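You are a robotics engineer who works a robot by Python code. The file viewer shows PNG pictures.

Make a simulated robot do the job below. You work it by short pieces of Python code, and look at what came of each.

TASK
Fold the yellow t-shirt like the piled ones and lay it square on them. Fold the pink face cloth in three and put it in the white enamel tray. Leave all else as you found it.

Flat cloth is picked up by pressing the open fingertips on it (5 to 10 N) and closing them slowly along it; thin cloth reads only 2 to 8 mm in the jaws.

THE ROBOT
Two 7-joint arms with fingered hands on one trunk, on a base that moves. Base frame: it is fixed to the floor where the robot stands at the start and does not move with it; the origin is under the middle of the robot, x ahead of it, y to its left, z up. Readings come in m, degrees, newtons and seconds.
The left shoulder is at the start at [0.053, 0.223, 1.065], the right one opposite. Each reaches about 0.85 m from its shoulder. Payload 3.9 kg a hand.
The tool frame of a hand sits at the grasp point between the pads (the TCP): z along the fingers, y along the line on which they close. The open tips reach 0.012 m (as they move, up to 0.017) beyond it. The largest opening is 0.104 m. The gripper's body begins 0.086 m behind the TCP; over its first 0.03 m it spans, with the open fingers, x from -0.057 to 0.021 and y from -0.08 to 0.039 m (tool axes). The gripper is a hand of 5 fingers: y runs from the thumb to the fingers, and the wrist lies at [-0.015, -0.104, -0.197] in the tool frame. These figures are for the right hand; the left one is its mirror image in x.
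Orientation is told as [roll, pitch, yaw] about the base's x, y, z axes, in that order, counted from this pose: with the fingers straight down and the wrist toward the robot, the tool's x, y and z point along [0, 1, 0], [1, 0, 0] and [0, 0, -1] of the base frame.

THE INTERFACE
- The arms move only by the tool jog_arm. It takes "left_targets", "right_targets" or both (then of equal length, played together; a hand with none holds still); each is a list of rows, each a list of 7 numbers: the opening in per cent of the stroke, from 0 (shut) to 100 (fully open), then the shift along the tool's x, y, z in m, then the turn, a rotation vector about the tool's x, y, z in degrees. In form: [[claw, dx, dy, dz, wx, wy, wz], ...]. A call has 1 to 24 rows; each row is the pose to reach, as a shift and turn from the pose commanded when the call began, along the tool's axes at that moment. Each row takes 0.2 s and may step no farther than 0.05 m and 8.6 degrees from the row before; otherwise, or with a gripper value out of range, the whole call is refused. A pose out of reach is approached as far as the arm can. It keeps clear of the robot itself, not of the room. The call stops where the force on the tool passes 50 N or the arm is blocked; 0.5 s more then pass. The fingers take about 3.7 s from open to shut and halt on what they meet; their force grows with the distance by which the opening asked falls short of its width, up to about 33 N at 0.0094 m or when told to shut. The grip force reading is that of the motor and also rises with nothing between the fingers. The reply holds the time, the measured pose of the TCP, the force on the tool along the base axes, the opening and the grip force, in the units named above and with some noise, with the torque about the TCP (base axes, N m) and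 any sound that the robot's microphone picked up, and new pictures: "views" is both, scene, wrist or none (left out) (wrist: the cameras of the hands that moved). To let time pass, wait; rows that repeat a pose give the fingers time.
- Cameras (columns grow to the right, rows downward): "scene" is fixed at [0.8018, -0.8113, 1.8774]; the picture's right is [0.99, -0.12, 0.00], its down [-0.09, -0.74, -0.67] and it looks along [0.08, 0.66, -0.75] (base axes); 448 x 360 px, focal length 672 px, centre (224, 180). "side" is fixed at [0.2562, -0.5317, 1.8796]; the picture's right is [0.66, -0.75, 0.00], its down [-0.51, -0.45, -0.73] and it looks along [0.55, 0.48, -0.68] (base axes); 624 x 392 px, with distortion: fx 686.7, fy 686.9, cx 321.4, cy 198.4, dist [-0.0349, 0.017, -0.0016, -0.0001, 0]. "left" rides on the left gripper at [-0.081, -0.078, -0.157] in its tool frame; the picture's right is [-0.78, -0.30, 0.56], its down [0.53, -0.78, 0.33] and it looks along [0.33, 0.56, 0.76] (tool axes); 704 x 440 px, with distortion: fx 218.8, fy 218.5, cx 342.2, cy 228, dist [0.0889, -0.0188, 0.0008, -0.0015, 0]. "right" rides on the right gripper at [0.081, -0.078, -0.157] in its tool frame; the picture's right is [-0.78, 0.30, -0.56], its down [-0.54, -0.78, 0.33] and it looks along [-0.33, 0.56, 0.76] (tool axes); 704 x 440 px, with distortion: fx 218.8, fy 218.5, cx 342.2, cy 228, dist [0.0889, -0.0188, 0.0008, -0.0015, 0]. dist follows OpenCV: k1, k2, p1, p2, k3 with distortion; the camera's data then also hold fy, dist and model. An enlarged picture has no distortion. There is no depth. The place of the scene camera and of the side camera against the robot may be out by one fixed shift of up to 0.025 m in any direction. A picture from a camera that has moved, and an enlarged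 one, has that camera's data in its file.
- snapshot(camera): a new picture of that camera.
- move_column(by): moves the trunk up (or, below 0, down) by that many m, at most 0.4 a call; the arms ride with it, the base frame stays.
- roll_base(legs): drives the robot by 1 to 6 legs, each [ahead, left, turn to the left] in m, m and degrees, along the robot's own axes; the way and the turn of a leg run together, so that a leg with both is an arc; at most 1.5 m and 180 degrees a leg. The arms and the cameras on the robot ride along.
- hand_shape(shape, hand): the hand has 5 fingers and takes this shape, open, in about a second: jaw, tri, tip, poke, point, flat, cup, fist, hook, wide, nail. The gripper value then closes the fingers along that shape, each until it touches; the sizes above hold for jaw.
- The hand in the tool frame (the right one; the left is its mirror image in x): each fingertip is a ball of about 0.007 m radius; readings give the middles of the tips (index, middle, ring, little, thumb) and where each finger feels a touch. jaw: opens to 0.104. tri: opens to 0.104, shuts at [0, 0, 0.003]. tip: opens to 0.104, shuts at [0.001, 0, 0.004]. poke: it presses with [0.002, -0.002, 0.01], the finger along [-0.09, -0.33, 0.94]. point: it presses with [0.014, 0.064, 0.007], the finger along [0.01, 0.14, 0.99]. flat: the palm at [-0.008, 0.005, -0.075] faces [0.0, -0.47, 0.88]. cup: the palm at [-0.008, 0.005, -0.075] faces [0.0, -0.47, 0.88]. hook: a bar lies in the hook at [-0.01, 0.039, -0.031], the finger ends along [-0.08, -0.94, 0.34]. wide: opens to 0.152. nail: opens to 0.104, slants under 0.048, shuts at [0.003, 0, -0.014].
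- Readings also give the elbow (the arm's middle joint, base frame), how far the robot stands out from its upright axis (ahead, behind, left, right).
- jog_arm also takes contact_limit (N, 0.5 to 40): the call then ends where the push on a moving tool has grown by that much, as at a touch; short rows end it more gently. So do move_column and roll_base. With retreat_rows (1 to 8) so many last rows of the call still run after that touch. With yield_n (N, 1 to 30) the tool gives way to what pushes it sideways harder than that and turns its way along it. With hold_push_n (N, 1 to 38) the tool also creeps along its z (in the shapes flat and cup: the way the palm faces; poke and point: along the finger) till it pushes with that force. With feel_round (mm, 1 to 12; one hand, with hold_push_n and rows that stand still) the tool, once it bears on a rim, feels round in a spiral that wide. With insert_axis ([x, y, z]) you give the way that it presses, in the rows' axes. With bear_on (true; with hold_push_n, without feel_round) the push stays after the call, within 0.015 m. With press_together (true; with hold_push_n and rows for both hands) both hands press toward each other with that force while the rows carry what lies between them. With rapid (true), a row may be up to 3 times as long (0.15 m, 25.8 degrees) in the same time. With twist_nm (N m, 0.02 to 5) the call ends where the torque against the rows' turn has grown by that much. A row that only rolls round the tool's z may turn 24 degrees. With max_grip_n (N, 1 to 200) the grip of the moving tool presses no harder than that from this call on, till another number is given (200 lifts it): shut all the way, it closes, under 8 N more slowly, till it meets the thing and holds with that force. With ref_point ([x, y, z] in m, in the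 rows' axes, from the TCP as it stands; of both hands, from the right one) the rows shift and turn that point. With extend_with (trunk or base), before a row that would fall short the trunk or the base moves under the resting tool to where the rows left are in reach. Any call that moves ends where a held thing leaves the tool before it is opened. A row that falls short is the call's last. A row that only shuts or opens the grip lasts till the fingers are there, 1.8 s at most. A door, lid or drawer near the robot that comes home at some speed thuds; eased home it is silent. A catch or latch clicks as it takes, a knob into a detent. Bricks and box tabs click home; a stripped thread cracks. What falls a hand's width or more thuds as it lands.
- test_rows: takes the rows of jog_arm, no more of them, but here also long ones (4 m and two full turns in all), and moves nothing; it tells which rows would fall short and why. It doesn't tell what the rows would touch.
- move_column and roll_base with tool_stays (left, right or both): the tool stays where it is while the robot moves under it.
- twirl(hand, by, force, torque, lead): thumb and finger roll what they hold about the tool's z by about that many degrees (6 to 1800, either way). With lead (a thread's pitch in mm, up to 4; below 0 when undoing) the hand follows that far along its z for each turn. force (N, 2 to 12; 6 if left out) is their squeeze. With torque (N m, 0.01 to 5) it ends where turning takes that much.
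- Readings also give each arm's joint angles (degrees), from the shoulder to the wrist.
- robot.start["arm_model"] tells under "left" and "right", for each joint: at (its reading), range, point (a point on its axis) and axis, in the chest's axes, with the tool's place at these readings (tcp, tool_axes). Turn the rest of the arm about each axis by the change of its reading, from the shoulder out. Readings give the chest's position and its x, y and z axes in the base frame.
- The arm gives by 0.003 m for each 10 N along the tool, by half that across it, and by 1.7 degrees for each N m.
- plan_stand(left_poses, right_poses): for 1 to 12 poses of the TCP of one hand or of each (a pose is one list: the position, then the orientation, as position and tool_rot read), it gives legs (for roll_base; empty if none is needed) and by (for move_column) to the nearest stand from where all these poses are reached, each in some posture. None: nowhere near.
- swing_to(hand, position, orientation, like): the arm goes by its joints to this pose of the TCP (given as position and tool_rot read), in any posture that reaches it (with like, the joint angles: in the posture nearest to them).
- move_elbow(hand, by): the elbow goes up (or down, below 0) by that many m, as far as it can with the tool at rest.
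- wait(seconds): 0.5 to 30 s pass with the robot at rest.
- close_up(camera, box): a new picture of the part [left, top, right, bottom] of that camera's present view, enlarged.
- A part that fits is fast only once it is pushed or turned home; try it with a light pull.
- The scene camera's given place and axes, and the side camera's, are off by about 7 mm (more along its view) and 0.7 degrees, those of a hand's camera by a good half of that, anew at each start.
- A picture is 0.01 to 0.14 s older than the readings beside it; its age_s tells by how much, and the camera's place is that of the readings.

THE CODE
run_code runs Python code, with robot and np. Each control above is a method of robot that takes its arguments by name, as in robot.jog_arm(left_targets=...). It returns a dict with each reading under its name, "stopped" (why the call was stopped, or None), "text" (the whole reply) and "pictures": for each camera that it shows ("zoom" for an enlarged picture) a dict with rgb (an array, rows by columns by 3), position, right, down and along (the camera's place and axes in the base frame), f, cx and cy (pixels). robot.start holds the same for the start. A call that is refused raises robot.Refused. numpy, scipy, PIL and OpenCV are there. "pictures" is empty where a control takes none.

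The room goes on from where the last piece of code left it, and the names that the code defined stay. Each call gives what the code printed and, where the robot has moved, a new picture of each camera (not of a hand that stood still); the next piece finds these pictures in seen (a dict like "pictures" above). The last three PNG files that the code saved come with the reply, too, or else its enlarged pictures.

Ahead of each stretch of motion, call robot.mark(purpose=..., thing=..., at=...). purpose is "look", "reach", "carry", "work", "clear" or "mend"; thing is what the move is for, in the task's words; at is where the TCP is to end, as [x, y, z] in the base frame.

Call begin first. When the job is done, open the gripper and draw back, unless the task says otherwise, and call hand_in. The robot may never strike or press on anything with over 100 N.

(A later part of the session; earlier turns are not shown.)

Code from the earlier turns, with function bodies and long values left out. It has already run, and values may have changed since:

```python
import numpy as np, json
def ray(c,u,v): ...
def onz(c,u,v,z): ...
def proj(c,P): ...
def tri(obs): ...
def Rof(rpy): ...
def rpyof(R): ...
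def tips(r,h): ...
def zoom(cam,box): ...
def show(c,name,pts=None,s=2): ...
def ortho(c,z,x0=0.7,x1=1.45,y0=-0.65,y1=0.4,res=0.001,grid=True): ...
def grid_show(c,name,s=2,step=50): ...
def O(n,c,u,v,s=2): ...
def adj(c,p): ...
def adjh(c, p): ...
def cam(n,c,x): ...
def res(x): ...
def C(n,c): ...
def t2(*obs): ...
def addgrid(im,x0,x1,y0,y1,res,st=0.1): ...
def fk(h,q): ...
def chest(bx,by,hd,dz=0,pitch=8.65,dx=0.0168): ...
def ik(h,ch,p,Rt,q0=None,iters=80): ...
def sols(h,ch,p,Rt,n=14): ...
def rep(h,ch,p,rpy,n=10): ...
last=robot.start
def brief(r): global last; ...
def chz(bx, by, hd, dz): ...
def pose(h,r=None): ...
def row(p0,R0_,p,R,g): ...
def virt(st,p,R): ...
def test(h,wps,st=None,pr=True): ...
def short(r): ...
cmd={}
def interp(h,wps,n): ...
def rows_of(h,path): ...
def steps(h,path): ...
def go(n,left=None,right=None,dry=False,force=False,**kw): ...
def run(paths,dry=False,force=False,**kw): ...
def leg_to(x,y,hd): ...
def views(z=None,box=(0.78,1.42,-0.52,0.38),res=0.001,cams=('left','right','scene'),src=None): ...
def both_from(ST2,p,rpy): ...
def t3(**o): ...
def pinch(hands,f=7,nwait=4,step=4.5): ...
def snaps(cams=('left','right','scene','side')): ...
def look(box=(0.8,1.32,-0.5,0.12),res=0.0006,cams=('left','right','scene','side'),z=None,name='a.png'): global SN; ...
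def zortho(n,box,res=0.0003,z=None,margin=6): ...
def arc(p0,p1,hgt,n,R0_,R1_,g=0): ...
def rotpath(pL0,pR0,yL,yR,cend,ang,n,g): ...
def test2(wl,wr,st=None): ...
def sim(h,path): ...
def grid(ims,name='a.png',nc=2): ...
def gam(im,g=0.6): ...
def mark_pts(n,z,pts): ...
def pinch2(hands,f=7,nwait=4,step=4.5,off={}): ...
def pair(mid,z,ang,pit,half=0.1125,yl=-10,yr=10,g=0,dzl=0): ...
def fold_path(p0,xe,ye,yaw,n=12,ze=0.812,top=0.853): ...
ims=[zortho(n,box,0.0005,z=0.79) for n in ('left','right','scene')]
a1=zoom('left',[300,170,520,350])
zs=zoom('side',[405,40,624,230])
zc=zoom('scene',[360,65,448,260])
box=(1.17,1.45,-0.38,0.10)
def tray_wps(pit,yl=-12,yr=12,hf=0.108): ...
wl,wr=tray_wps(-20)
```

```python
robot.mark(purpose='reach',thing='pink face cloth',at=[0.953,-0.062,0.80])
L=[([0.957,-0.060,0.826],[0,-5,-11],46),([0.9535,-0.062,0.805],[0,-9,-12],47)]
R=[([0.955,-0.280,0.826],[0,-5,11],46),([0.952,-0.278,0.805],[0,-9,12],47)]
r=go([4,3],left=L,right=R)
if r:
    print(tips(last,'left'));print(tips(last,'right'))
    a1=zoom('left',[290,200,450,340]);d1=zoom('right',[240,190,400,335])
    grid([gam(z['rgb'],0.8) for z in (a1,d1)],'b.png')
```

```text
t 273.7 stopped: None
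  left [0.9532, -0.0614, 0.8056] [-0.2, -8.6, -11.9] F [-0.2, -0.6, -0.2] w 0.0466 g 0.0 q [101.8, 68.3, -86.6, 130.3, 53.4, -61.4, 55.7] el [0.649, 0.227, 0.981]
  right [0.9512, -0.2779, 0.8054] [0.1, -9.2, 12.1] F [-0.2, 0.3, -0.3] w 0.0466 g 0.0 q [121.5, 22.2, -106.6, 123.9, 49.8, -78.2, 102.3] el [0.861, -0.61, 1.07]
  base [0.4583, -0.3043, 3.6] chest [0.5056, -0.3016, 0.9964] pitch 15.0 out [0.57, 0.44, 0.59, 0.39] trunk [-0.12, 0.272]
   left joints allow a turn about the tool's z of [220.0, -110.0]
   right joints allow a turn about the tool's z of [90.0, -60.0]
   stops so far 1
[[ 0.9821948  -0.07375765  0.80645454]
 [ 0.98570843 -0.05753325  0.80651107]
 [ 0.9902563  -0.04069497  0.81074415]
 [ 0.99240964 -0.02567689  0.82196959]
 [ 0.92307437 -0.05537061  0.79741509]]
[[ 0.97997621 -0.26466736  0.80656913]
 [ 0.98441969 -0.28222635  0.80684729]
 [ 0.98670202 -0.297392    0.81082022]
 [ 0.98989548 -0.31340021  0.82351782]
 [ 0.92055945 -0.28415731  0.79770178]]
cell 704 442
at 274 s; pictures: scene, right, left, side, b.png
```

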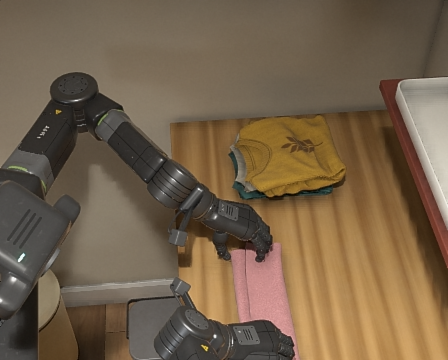

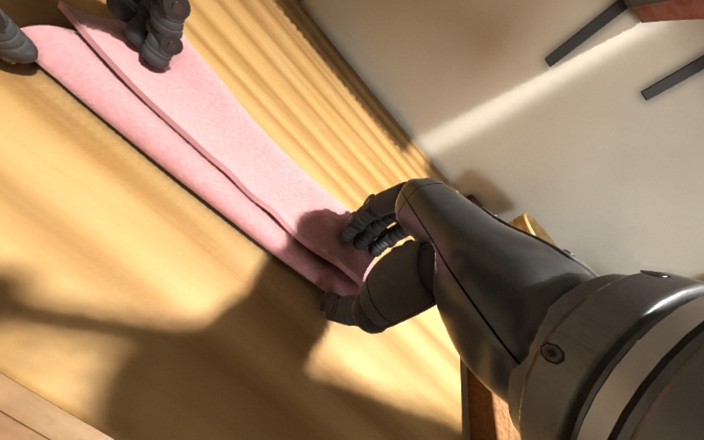

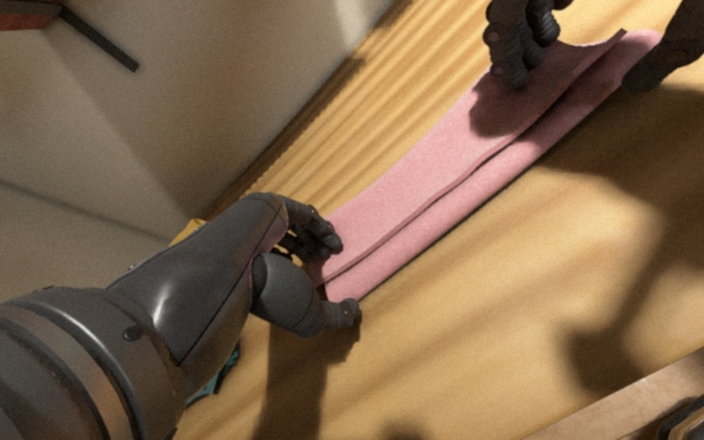

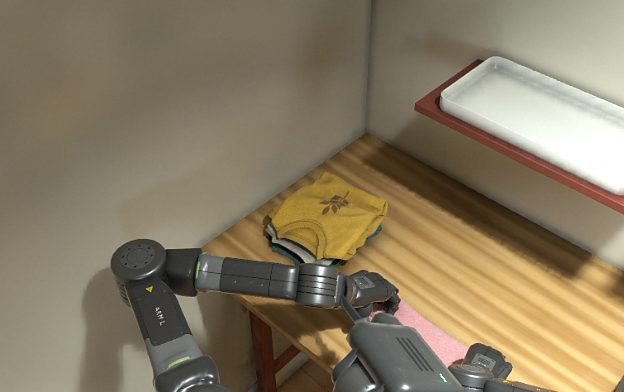

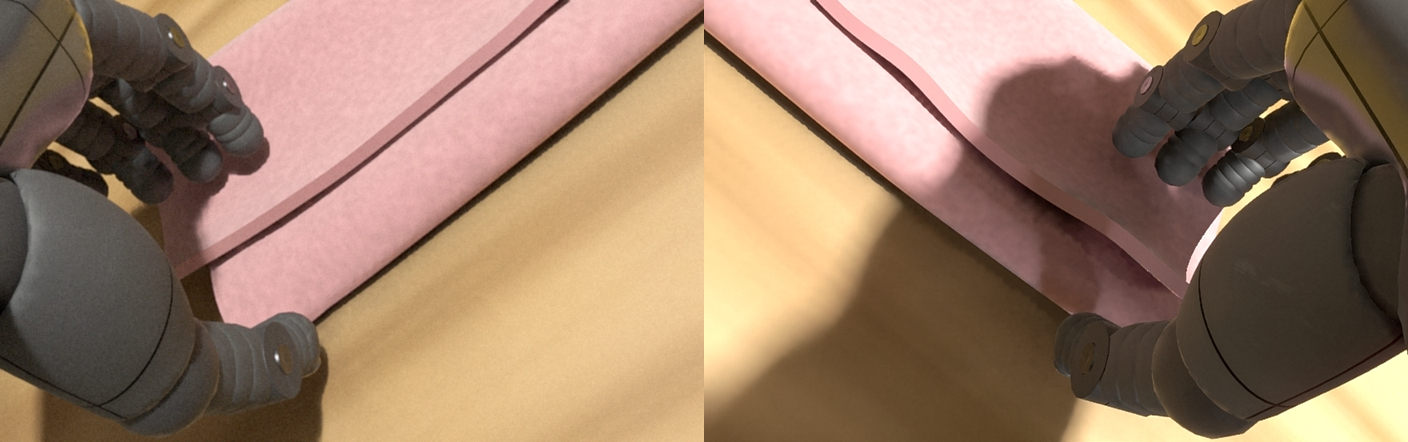

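```python
def pinch3(hands,f=7,nwait=4,step=4.5,**kw):
    g0=max(cmd[h] for h in hands);n=int(np.ceil(g0/step));a={}
    for h in hands:
        gs=[cmd[h]]*nwait+list(np.linspace(cmd[h],0,n+1)[1:])+[0]
        a[h+'_targets']=[[float(g),0,0,0,0,0,0] for g in gs]
    r=robot.jog_arm(**a,hold_push_n=f,**kw)
    for h in hands: cmd[h]=0
    brief(r)
    for h in hands: print(h,r[h+'_fingertips'])
    return r
r=pinch3(['left','right'],f=6.5,nwait=4,max_grip_n=20)
a1=zoom('left',[290,200,450,340]);d1=zoom('right',[240,190,400,335]);e1=zoom('left',[440,0,704,165]);e2=zoom('right',[20,0,260,150])
grid([gam(z['rgb'],0.8) for z in (a1,d1,e2,e1)])
```

```text
t 278.9 stopped: None
  left [0.9567, -0.0633, 0.7964] [-0.2, -9.3, -12.1] F [1.9, -0.9, 7.6] w 0.0139 g 20.0 q [100.0, 67.9, -86.9, 129.9, 50.7, -60.0, 56.5] el [0.651, 0.226, 0.976]
  right [0.955, -0.277, 0.7961] [0.2, -9.7, 12.1] F [2.2, 2.1, 8.0] w 0.0143 g 19.8 q [119.8, 22.0, -107.3, 123.3, 47.4, -78.0, 102.7] el [0.864, -0.609, 1.061]
  base [0.4583, -0.3043, 3.6] chest [0.505, -0.3019, 0.9964] pitch 15.0 out [0.56, 0.44, 0.58, 0.39] trunk [-0.12, 0.272]
   left_mean force [0.82, -0.6, 5.51]
   right_mean force [1.09, 0.85, 5.65]
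   left joints allow a turn about the tool's z of [220.0, -110.0]
   right joints allow a turn about the tool's z of [90.0, -60.0]
   stops so far 1
left [[-0.0064, 0.0167, 0.0041], [0.0108, 0.0165, 0.0046], [0.0277, 0.0117, 0.0009], [0.0414, 0.0112, -0.0123], [-0.0016, -0.0071, 0.0007]]
right [[0.0068, 0.0162, 0.0033], [-0.0105, 0.0144, 0.0034], [-0.0278, 0.0106, -0.0003], [-0.0435, 0.0115, -0.0116], [0.0013, -0.0044, -0.0001]]
cell 704 442
at 279 s; pictures: scene, right, left, side, a.png
```

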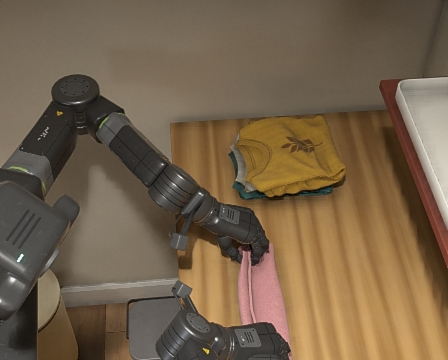

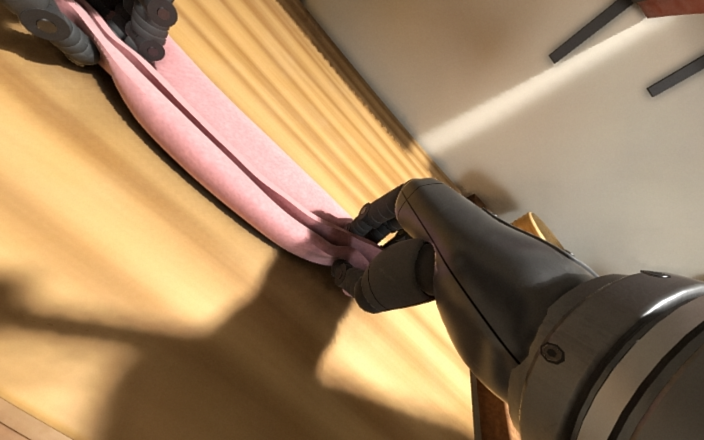

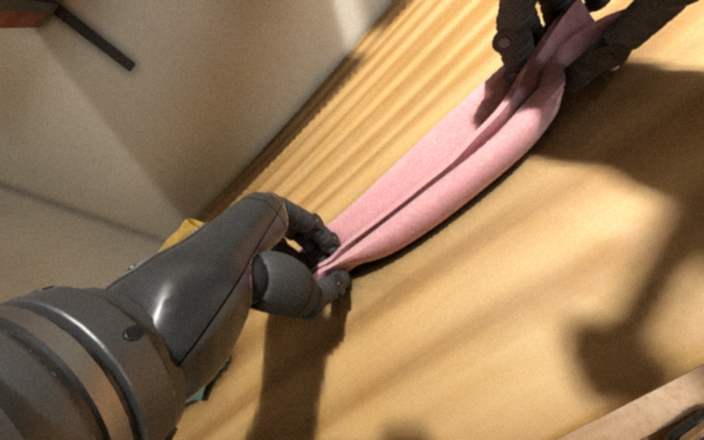

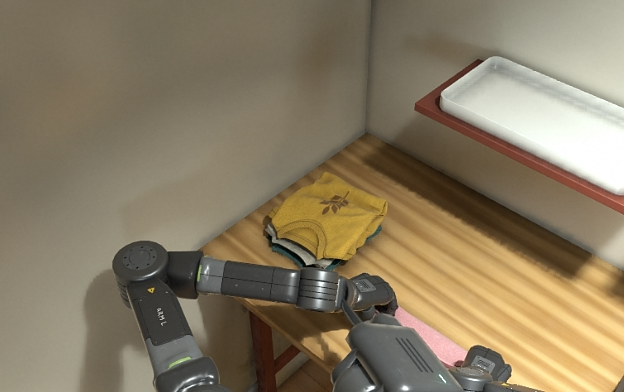

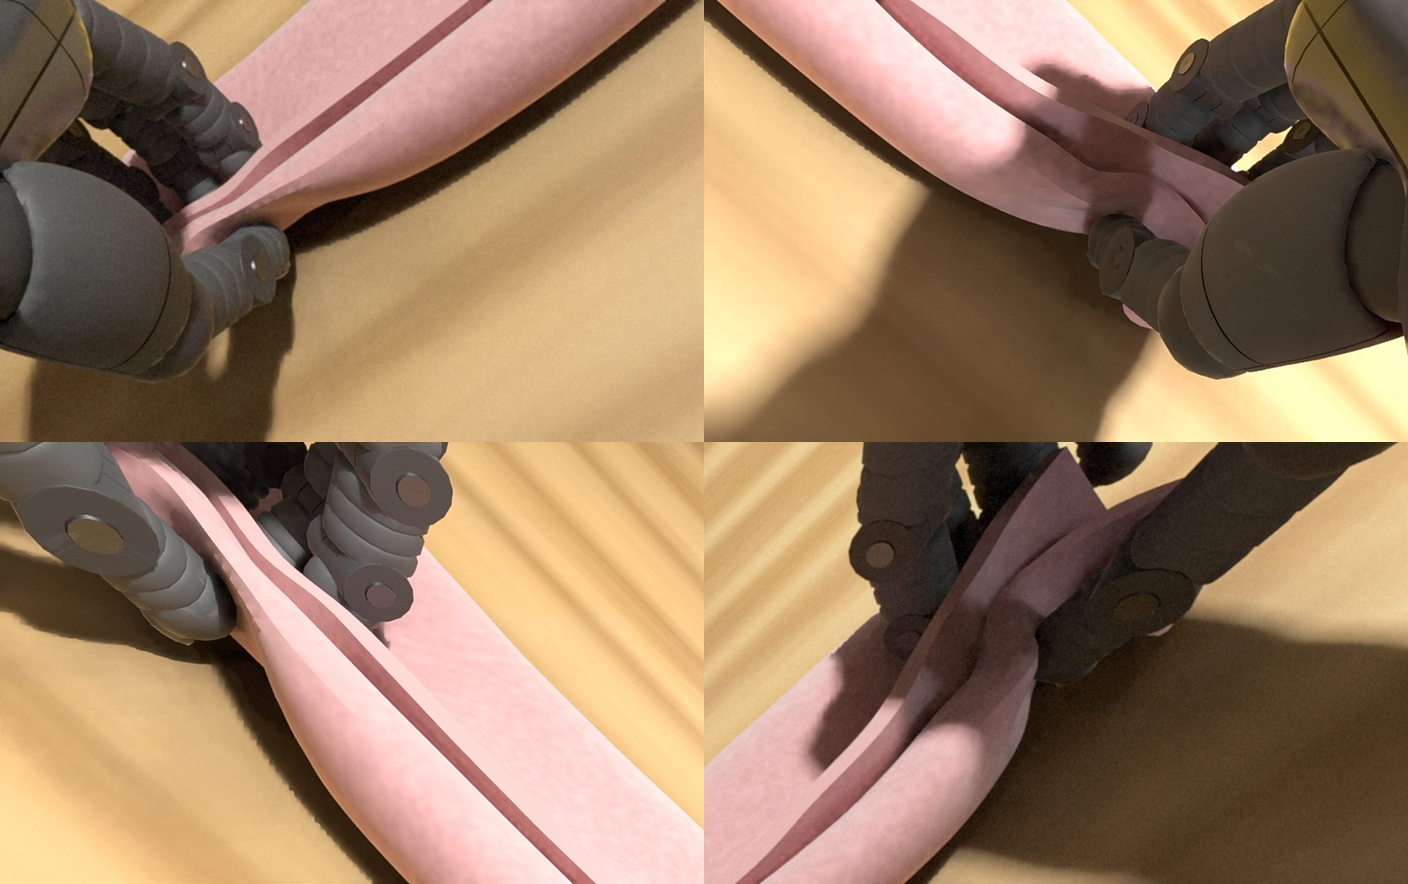

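```python
hf=0.107
robot.mark(purpose='carry',thing='pink face cloth',at=[1.30,-0.059,1.15])
W=[pair((0.958,-0.172),0.825,0,-10,hf,-12,12),pair((1.0,-0.205),0.93,0,-16,hf,-12,12),pair((1.05,-0.25),1.05,-1,-22,hf,-12,12)]
L=[w[0] for w in W];R=[w[1] for w in W];N=[3,5,7]
for h,w in (('left',L),('right',R)):
    s=sim(h,interp(h,w,N));print(h,np.round(s[-1][1]),np.round(s[-1][2][3],2))
r=go(N,left=L,right=R)
```

```text
left [123.  43. -75. 105.  67. -73.  49.] [0.75 0.15 1.07]
right [140.  37. -95. 108.  68. -72.  70.] [ 0.79 -0.69  1.15]
t 283.2 stopped: None
  left [1.0527, -0.1427, 1.044] [0.3, -21.3, -12.6] F [-0.6, -0.3, -1.4] w 0.0111 g 20.7 q [122.4, 43.6, -73.6, 105.5, 66.7, -74.1, 48.8] el [0.753, 0.148, 1.066]
  right [1.0496, -0.3575, 1.045] [-0.1, -21.6, 11.2] F [0.0, 1.7, 0.0] w 0.0092 g 20.2 q [140.2, 37.0, -94.3, 107.9, 68.1, -72.6, 69.6] el [0.792, -0.69, 1.142]
  base [0.4583, -0.3043, 3.6] chest [0.5068, -0.3025, 0.9955] pitch 15.1 out [0.65, 0.44, 0.51, 0.47] trunk [-0.12, 0.272]
   left joints allow a turn about the tool's z of [140.0, -160.0]
   right joints allow a turn about the tool's z of [150.0, -160.0]
   stops so far 1
at 283 s; pictures: scene, right, left, side
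```

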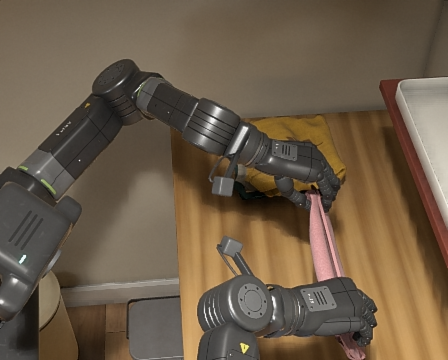

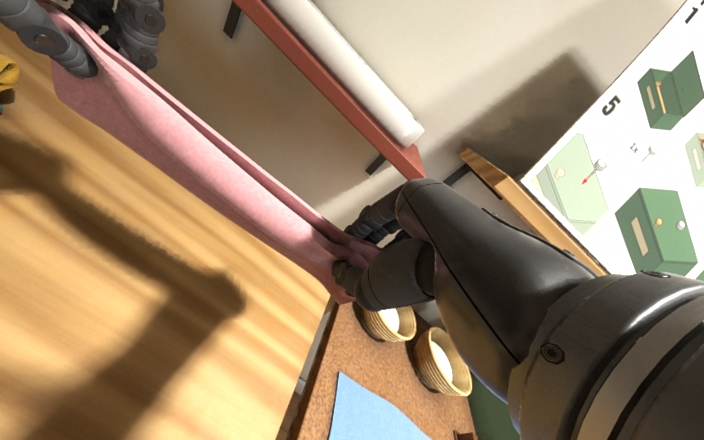

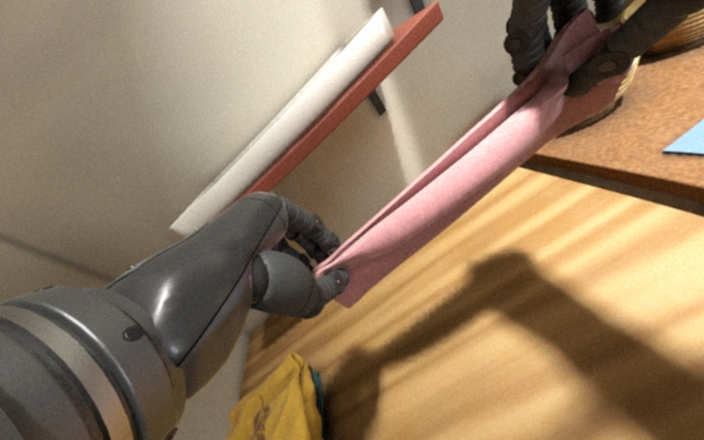

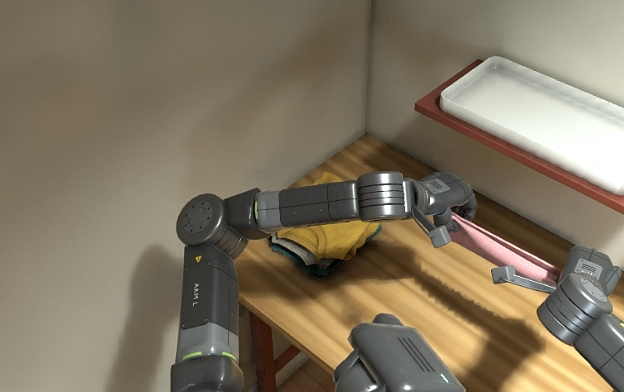

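```python
r=robot.move_column(by=0.2);brief(r)
Z={'left':zoom('left',[300,0,660,330]),'right':zoom('right',[30,0,400,330])}
grid([gam(Z[k]['rgb'],0.8) for k in ('left','right')])
```

```text
t 286.3 stopped: None
  left [1.0539, -0.1421, 1.2424] [0.2, -21.7, -12.8] F [-0.8, -0.6, -1.4] w 0.0111 g 20.1 q [87.6, 31.6, -49.8, 92.5, 51.9, -80.4, 32.6] el [0.738, 0.094, 1.201]
  right [1.0496, -0.3568, 1.2439] [-0.1, -21.6, 11.3] F [0.0, 1.4, 0.2] w 0.0092 g 19.6 q [95.2, 28.4, -61.1, 95.9, 47.9, -85.5, 50.3] el [0.792, -0.649, 1.236]
  base [0.4584, -0.3043, 3.6] chest [0.4377, -0.3067, 1.2061] pitch 1.3 out [0.65, 0.35, 0.46, 0.44] trunk [-0.32, 0.072]
   stops so far 1
cell 704 442
at 287 s; pictures: scene, right, left, side, a.png
```

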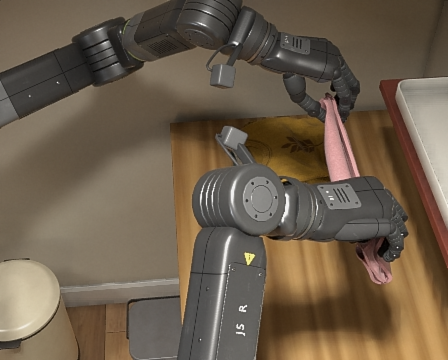

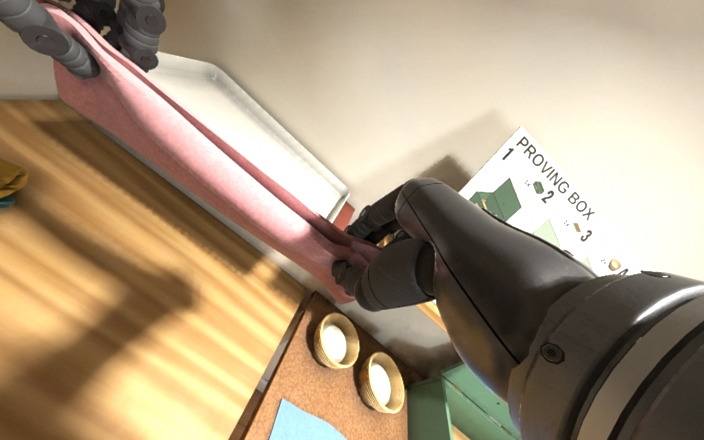

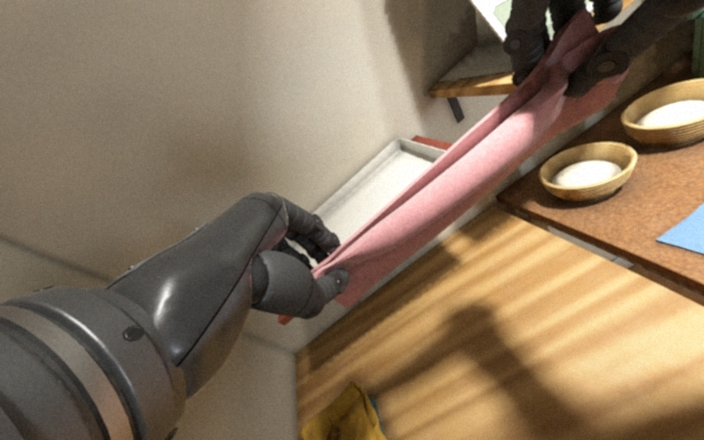

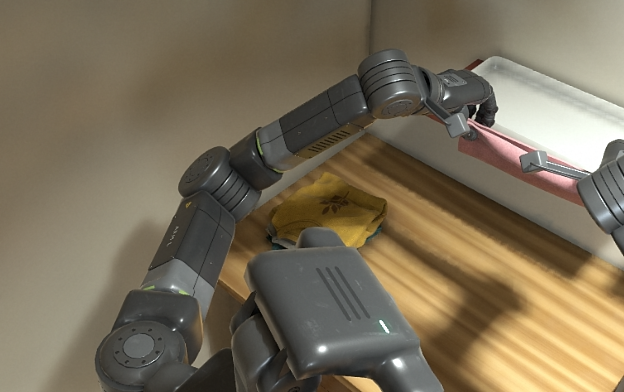

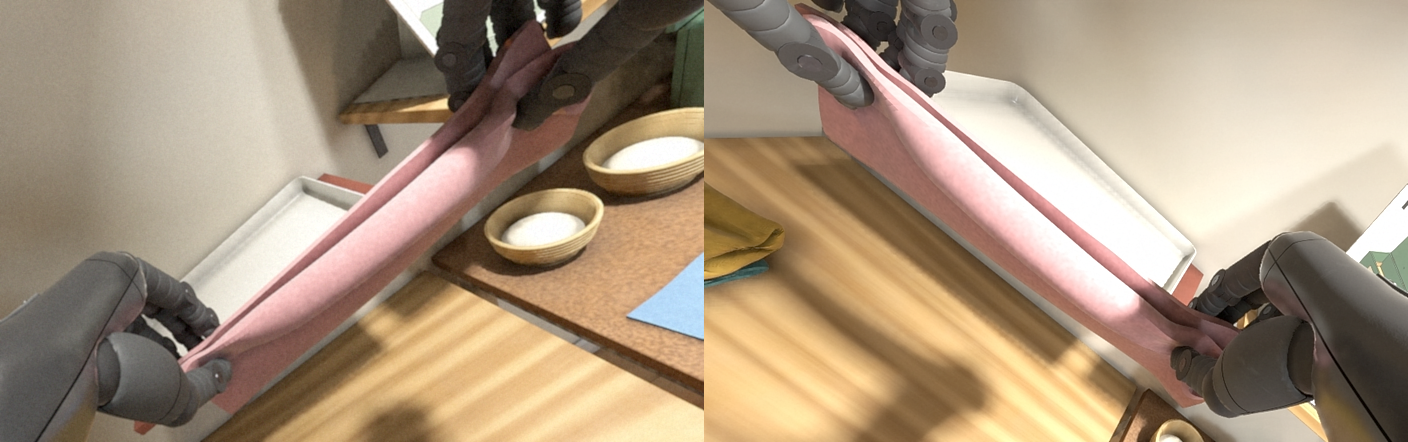

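```python
def tw(pit,xf=1.345,xe=1.295):
    W=[pair((1.27,-0.166),1.24,-1.4,pit,0.107,-12,12),pair((xf,-0.166),1.19,-1.4,pit,0.107,-12,12),pair((xe,-0.166),1.146,-1.4,pit+4,0.107,-12,12)]
    return [w[0][:2] for w in W],[w[1][:2] for w in W]
for st in [(0.603,-0.22,3.6),(0.6,-0.23,2),(0.6,-0.23,0),(0.61,-0.22,2)]:
    for pit in (-20,-25):
        print(st,pit,end=': ');test2(*tw(pit),st)
print('strip bottom',t2(('left',Z['left'],232,413,1),('right',Z['right'],121,133,1)))
```

```text
(0.603, -0.22, 3.6) -20: every row is in reach
(0.603, -0.22, 3.6) -25: every row is in reach
(0.6, -0.23, 2) -20: every row is in reach
(0.6, -0.23, 2) -25: every row is in reach
(0.6, -0.23, 0) -20: every row is in reach
(0.6, -0.23, 0) -25: every row is in reach
(0.61, -0.22, 2) -20: every row is in reach
(0.61, -0.22, 2) -25: every row is in reach
strip bottom (array([ 1.0572, -0.1163,  1.1946]), [0.0004, 0.0004])
at 287 s; pictures: scene, side
```

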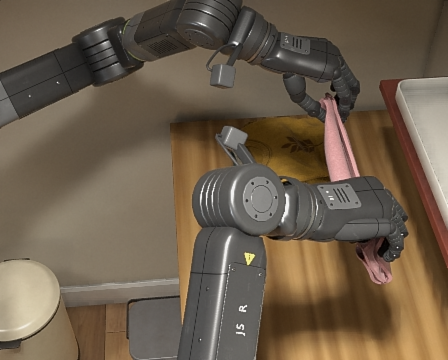

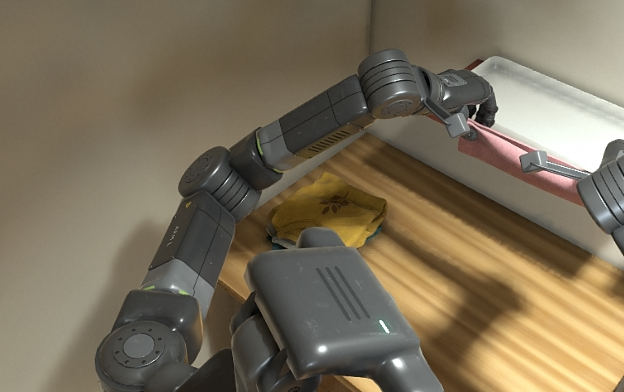

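```python
st=(0.6,-0.23,3.6);test2(*tw(-22),st)
leg=leg_to(*st);print(leg)
r=robot.roll_base(legs=[leg]);brief(r)
SN=snaps()
box=(1.17,1.45,-0.40,0.08)
grid([ortho(C(n,SN[n]),1.153,*box,0.0007) for n in ('left','right','side','scene')],'c.png')
```

```text
every row is in reach
[0.14598592034647126, 0.06526224835686982, 0.0]
t 289.2 stopped: None
  left [1.1928, -0.0671, 1.2437] [0.1, -21.5, -13.0] F [-0.4, -0.4, -1.2] w 0.0111 g 20.1 q [87.9, 31.5, -49.8, 92.5, 52.1, -80.7, 32.7] el [0.879, 0.17, 1.203]
  right [1.1885, -0.2816, 1.2449] [-0.2, -21.6, 11.1] F [0.1, 1.4, 0.1] w 0.009 g 19.7 q [95.3, 28.5, -61.1, 95.9, 48.0, -85.6, 50.3] el [0.93, -0.573, 1.237]
  base [0.5992, -0.2281, 3.6] chest [0.5771, -0.2293, 1.2061] pitch 1.3 out [0.65, 0.35, 0.46, 0.44] trunk [-0.32, 0.071]
   stops so far 1
cell 686 401
at 290 s; pictures: scene, right, left, side, c.png
```

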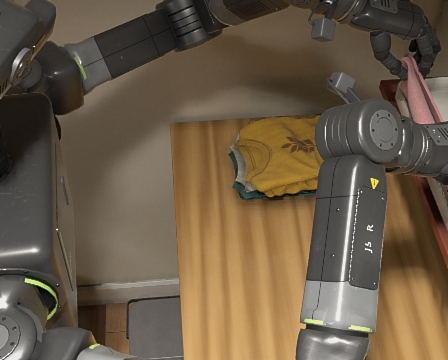

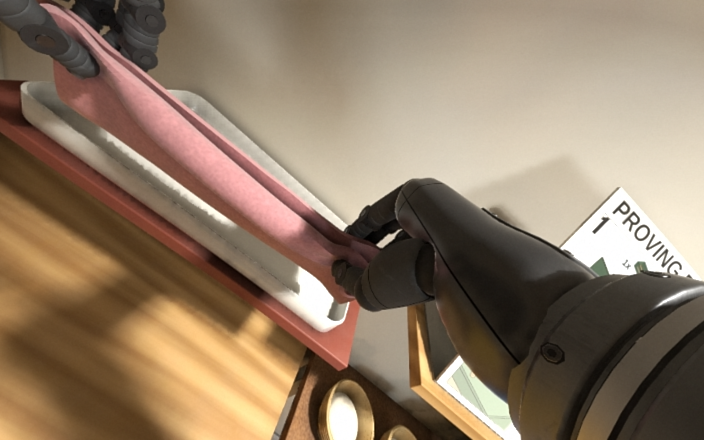

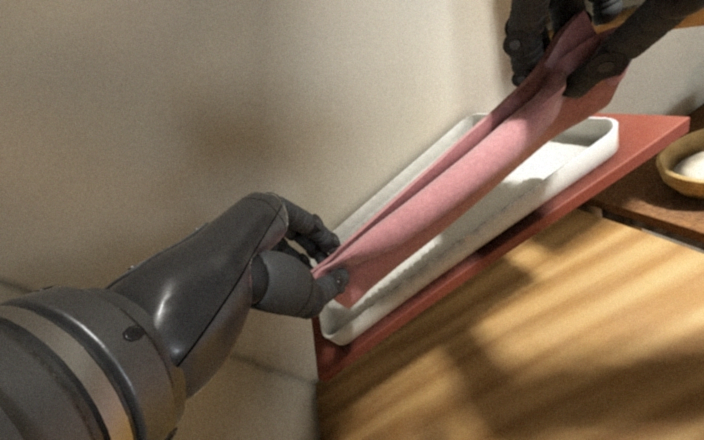

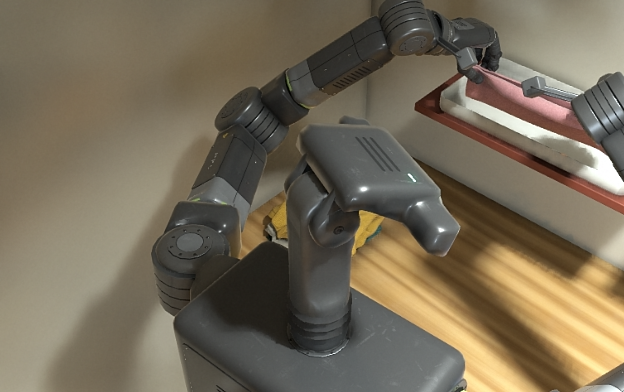

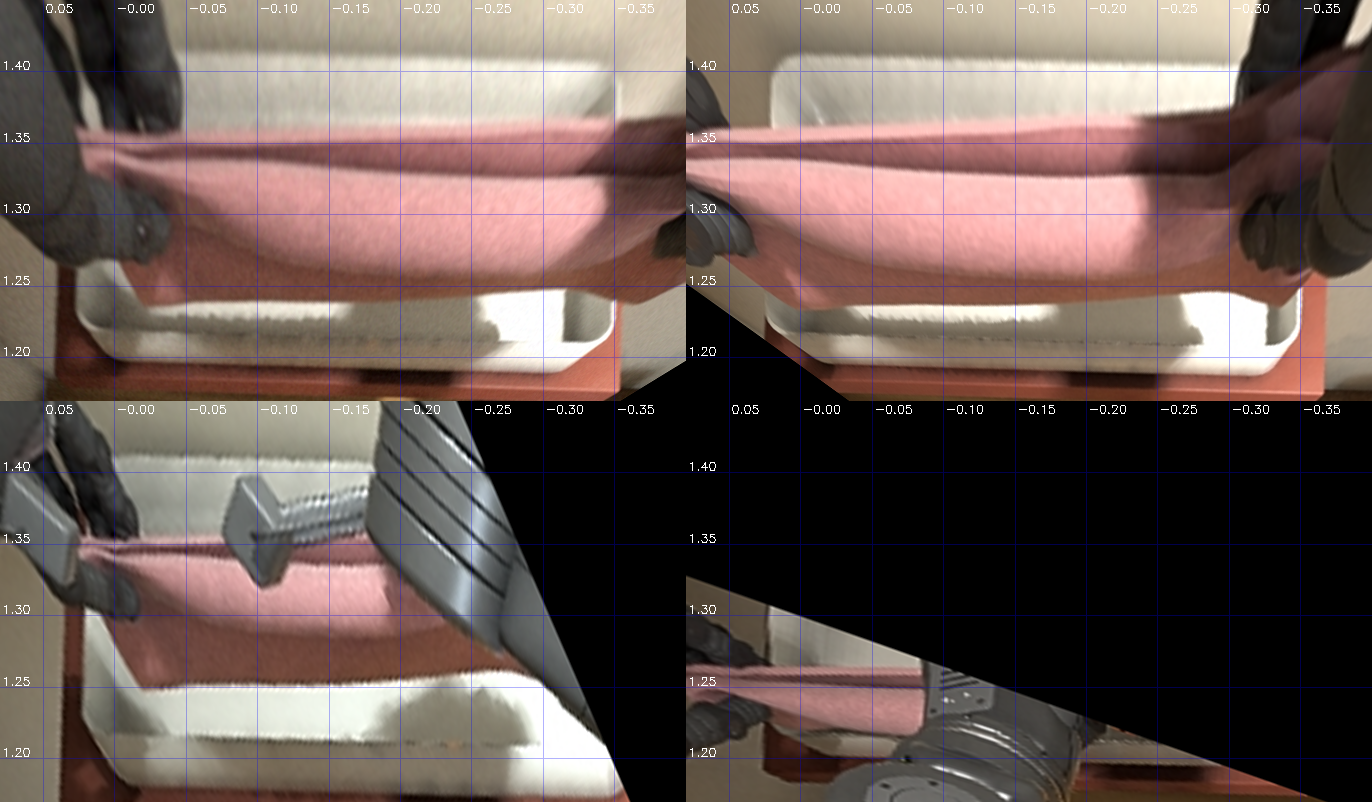

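```python
hf=0.1065
W=[pair((1.275,-0.166),1.24,-1.4,-25,hf,-12,12),pair((1.348,-0.165),1.186,-1.4,-29,hf,-12,12)]
L=[w[0] for w in W];R=[w[1] for w in W]
r=go([4,6],left=L,right=R)
if r and not r['stopped']:
    W=[pair((1.333,-0.165),1.164,-1.4,-27,hf,-12,12),pair((1.31,-0.165),1.146,-1.4,-18,hf,-12,12)]
    L=[w[0] for w in W];R=[w[1] for w in W]
    r=go([4,5],left=L,right=R,contact_limit=5)
Z={'left':zoom('left',[290,0,680,340]),'right':zoom('right',[10,0,410,340]),'side':zoom('side',[440,50,624,200])}
grid([gam(Z[k]['rgb'],0.9) for k in Z])
```

```text
t 292.9 stopped: None
  left [1.3507, -0.0588, 1.186] [0.2, -28.8, -13.7] F [-0.8, 0.3, -1.4] w 0.0111 g 19.9 q [85.3, 17.9, -50.7, 55.0, 48.0, -51.4, 13.1] el [0.912, 0.099, 1.186]
  right [1.3453, -0.2713, 1.1863] [0.2, -29.0, 10.8] F [0.3, 0.4, 0.4] w 0.009 g 19.9 q [89.7, 17.5, -65.2, 62.8, 37.9, -56.3, 40.3] el [0.949, -0.513, 1.207]
  base [0.5991, -0.2281, 3.5] chest [0.5777, -0.2295, 1.2063] pitch 1.3 out [0.8, 0.35, 0.39, 0.38] trunk [-0.32, 0.071]
   left joints allow a turn about the tool's z of [40.0, -70.0]
   right joints allow a turn about the tool's z of [70.0, -60.0]
   stops so far 1
t 296.5 stopped: None
  left [1.3129, -0.0587, 1.1458] [0.0, -18.4, -13.0] F [-0.1, 0.2, -0.3] w 0.0109 g 20.0 q [83.3, 20.0, -51.9, 61.2, 49.3, -62.6, 16.4] el [0.907, 0.111, 1.176]
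  right [1.3075, -0.2707, 1.1463] [-0.2, -18.0, 10.6] F [0.1, 0.5, 0.2] w 0.0088 g 20.1 q [88.4, 18.2, -65.0, 66.9, 43.6, -66.8, 39.2] el [0.948, -0.517, 1.2]
  base [0.5991, -0.2281, 3.5] chest [0.5774, -0.2294, 1.2063] pitch 1.3 out [0.77, 0.35, 0.4, 0.39] trunk [-0.32, 0.071]
   left joints allow a turn about the tool's z of [40.0, -80.0]
   right joints allow a turn about the tool's z of [70.0, -70.0]
   stops so far 1
cell 704 442
at 297 s; pictures: scene, right, left, side, a.png
```

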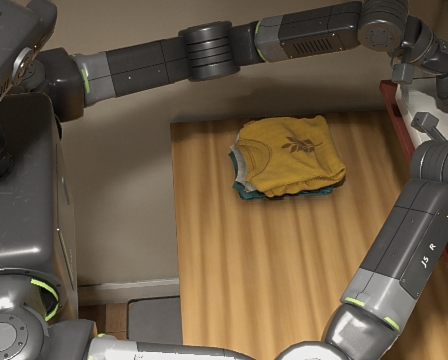

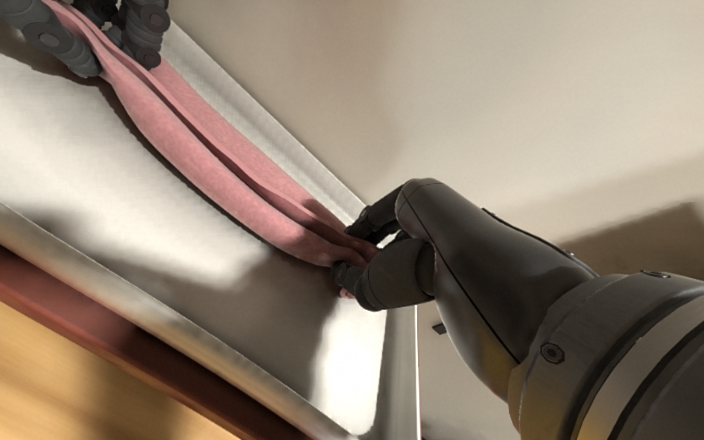

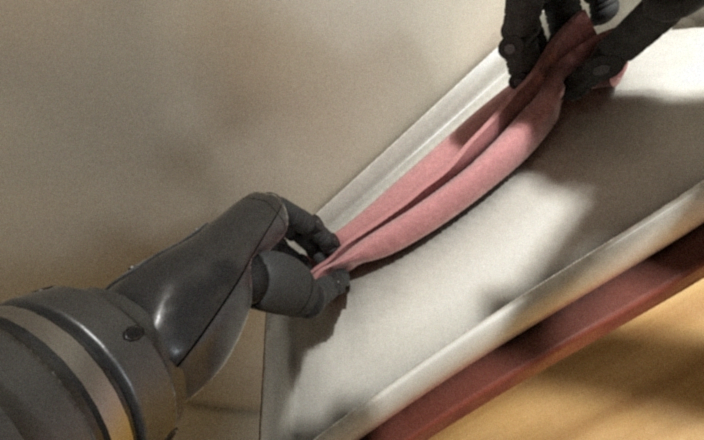

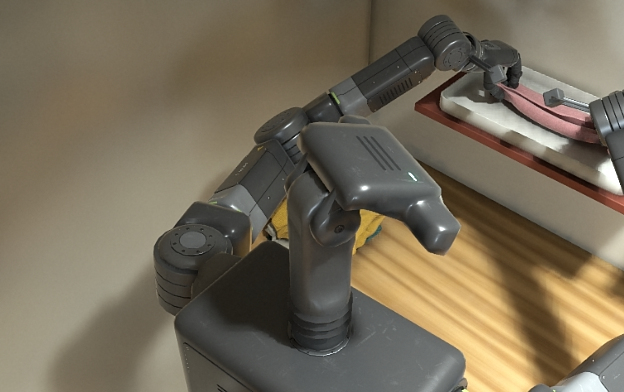

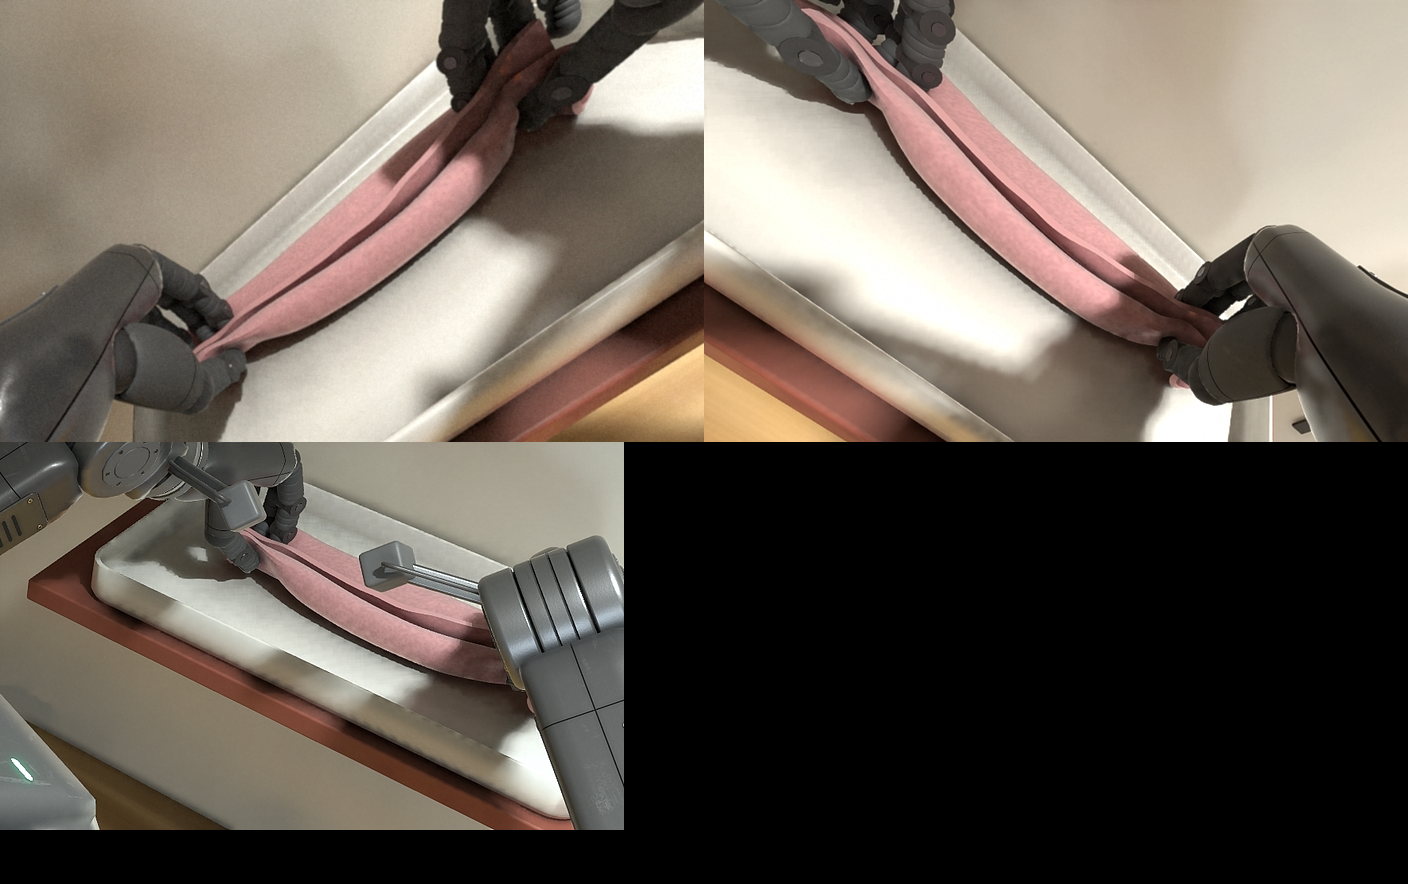

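```python
robot.mark(purpose='clear',thing='pink face cloth',at=[1.295,-0.059,1.15])
W=[pair((1.308,-0.165),1.147,-1.4,-17,hf,-12,12,g=16),pair((1.293,-0.165),1.15,-1.4,-12,hf,-12,12,g=58)]
L=[w[0] for w in W];R=[w[1] for w in W]
r=go([2,8],left=L,right=R)
```

```text
t 299.2 stopped: None
  left [1.2954, -0.0582, 1.1503] [0.1, -12.0, -13.4] F [-0.5, 0.4, -0.6] w 0.0584 g 0.0 q [86.7, 19.5, -53.8, 59.4, 53.7, -69.4, 15.3] el [0.909, 0.108, 1.194]
  right [1.2904, -0.2715, 1.1493] [0.1, -12.2, 10.5] F [0.0, 0.1, 0.1] w 0.0592 g 0.1 q [90.0, 17.4, -64.1, 65.7, 48.2, -72.7, 37.0] el [0.949, -0.512, 1.209]
  base [0.5991, -0.2281, 3.5] chest [0.5773, -0.2295, 1.2071] pitch 1.3 out [0.77, 0.35, 0.4, 0.38] trunk [-0.32, 0.071]
   left joints allow a turn about the tool's z of [40.0, -80.0]
   right joints allow a turn about the tool's z of [70.0, -60.0]
   stops so far 1
at 299 s; pictures: scene, right, left, side
```

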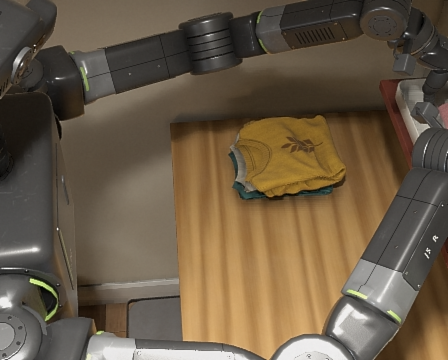

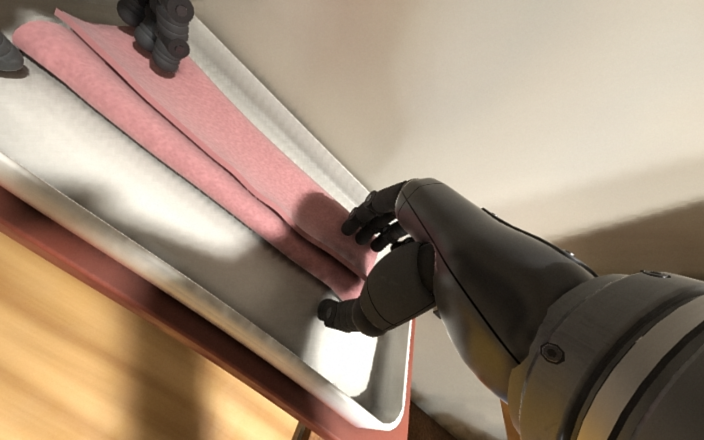

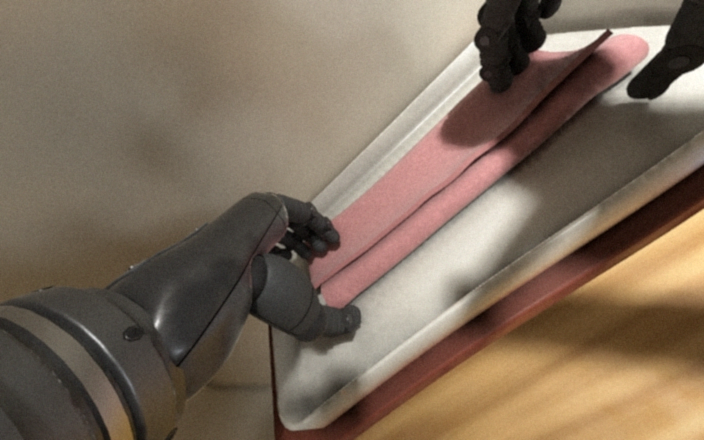

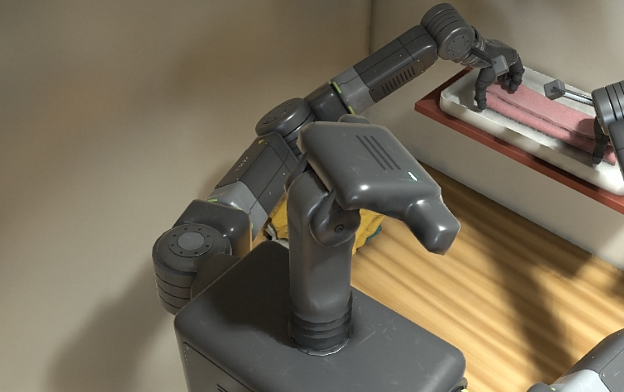

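```python
box=(1.21,1.41,-0.35,0.02)
ims=[zortho(n,box,0.0005,z=1.133) for n in ('left','right','side')]
grid(ims)
Z={'left':zoom('left',[290,0,680,340]),'right':zoom('right',[10,0,410,340])}
grid([gam(Z[k]['rgb'],0.9) for k in Z],'b.png')
```

```text
cell 740 400
cell 704 442
at 299 s; pictures: a.png, b.png
```

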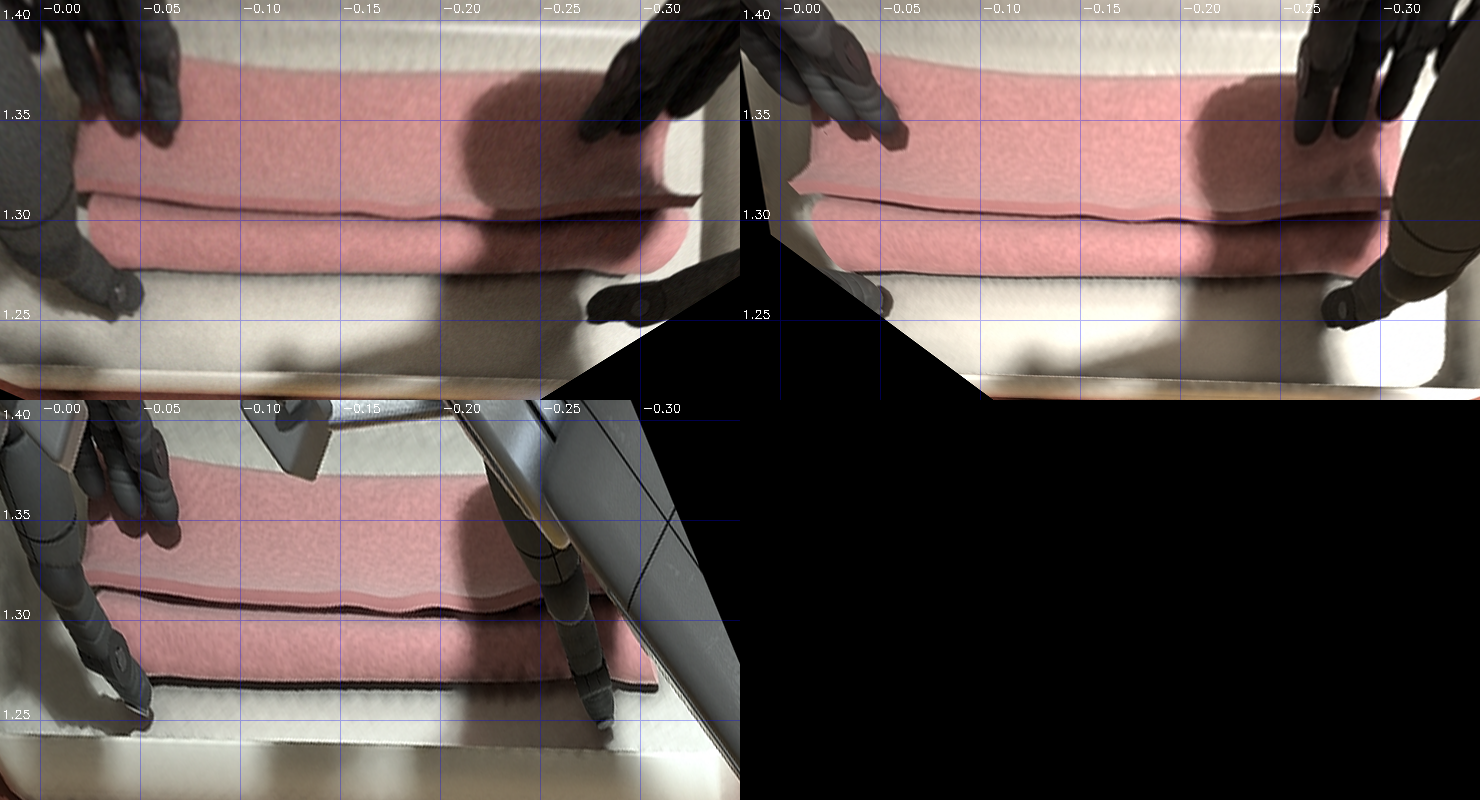

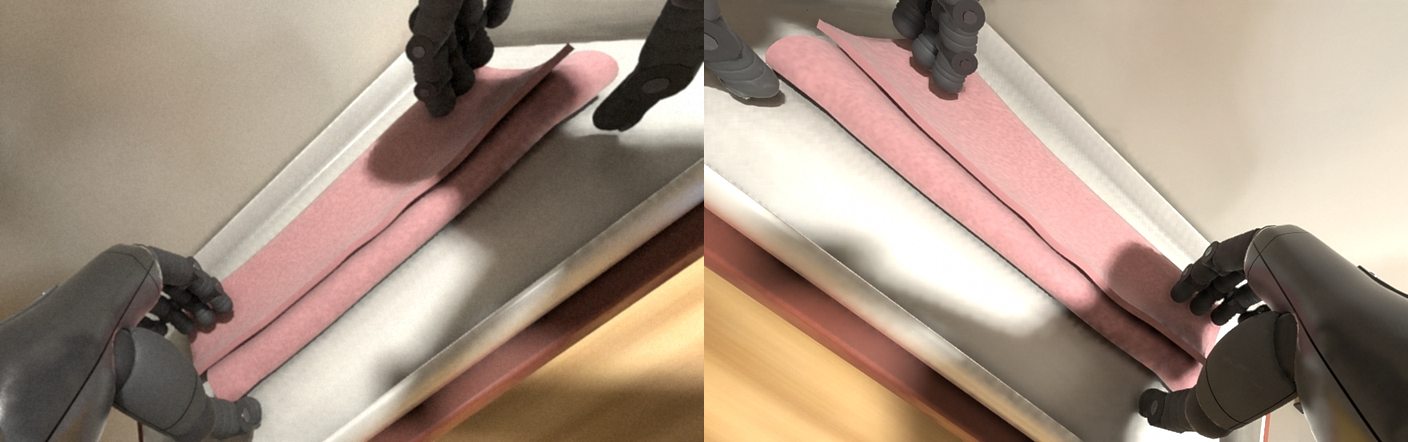

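```python
W=[pair((1.293,-0.165),1.19,-1.4,-14,hf,-12,12,g=66),pair((1.23,-0.175),1.245,-1.4,-20,0.115,-12,12,g=85),pair((1.10,-0.20),1.25,-1.4,-20,0.125,-12,12,g=100)]
L=[w[0] for w in W];R=[w[1] for w in W];N=[3,4,6]
ok=True
for h,w in (('left',L),('right',R)):
    s=sim(h,interp(h,w,N));print(h,np.round(s[-1][1]),np.round(s[-1][2][3],2))
    if h=='left' and max(x[2][3][1] for x in s)>0.28: ok=False
if ok:
    robot.mark(purpose='clear',thing='pink face cloth',at=L[-1][0])
    r=go(N,left=L,right=R)
```

```text
left [ 88.  36. -47. 110.  57. -92.  42.] [0.86 0.19 1.2 ]
right [ 95.  38. -55. 115.  55. -97.  56.] [ 0.9  -0.62  1.24]
t 302.9 stopped: None
  left [1.1024, -0.0747, 1.2514] [-0.5, -19.7, -13.2] F [-0.4, 0.5, -0.6] w 0.0976 g 0.0 q [88.2, 36.5, -46.5, 109.8, 57.3, -91.9, 42.4] el [0.862, 0.194, 1.205]
  right [1.0964, -0.3243, 1.2513] [0.0, -19.9, 10.5] F [0.0, 0.4, 0.0] w 0.1014 g 0.1 q [95.8, 38.0, -55.8, 114.8, 56.0, -96.9, 56.9] el [0.904, -0.623, 1.239]
  base [0.5991, -0.2281, 3.5] chest [0.5758, -0.2297, 1.206] pitch 1.2 out [0.58, 0.35, 0.48, 0.49] trunk [-0.32, 0.071]
   left joints allow a turn about the tool's z of [180.0, -160.0]
   right joints allow a turn about the tool's z of [140.0, -200.0]
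   stops so far 1
at 303 s; pictures: scene, right, left, side
```

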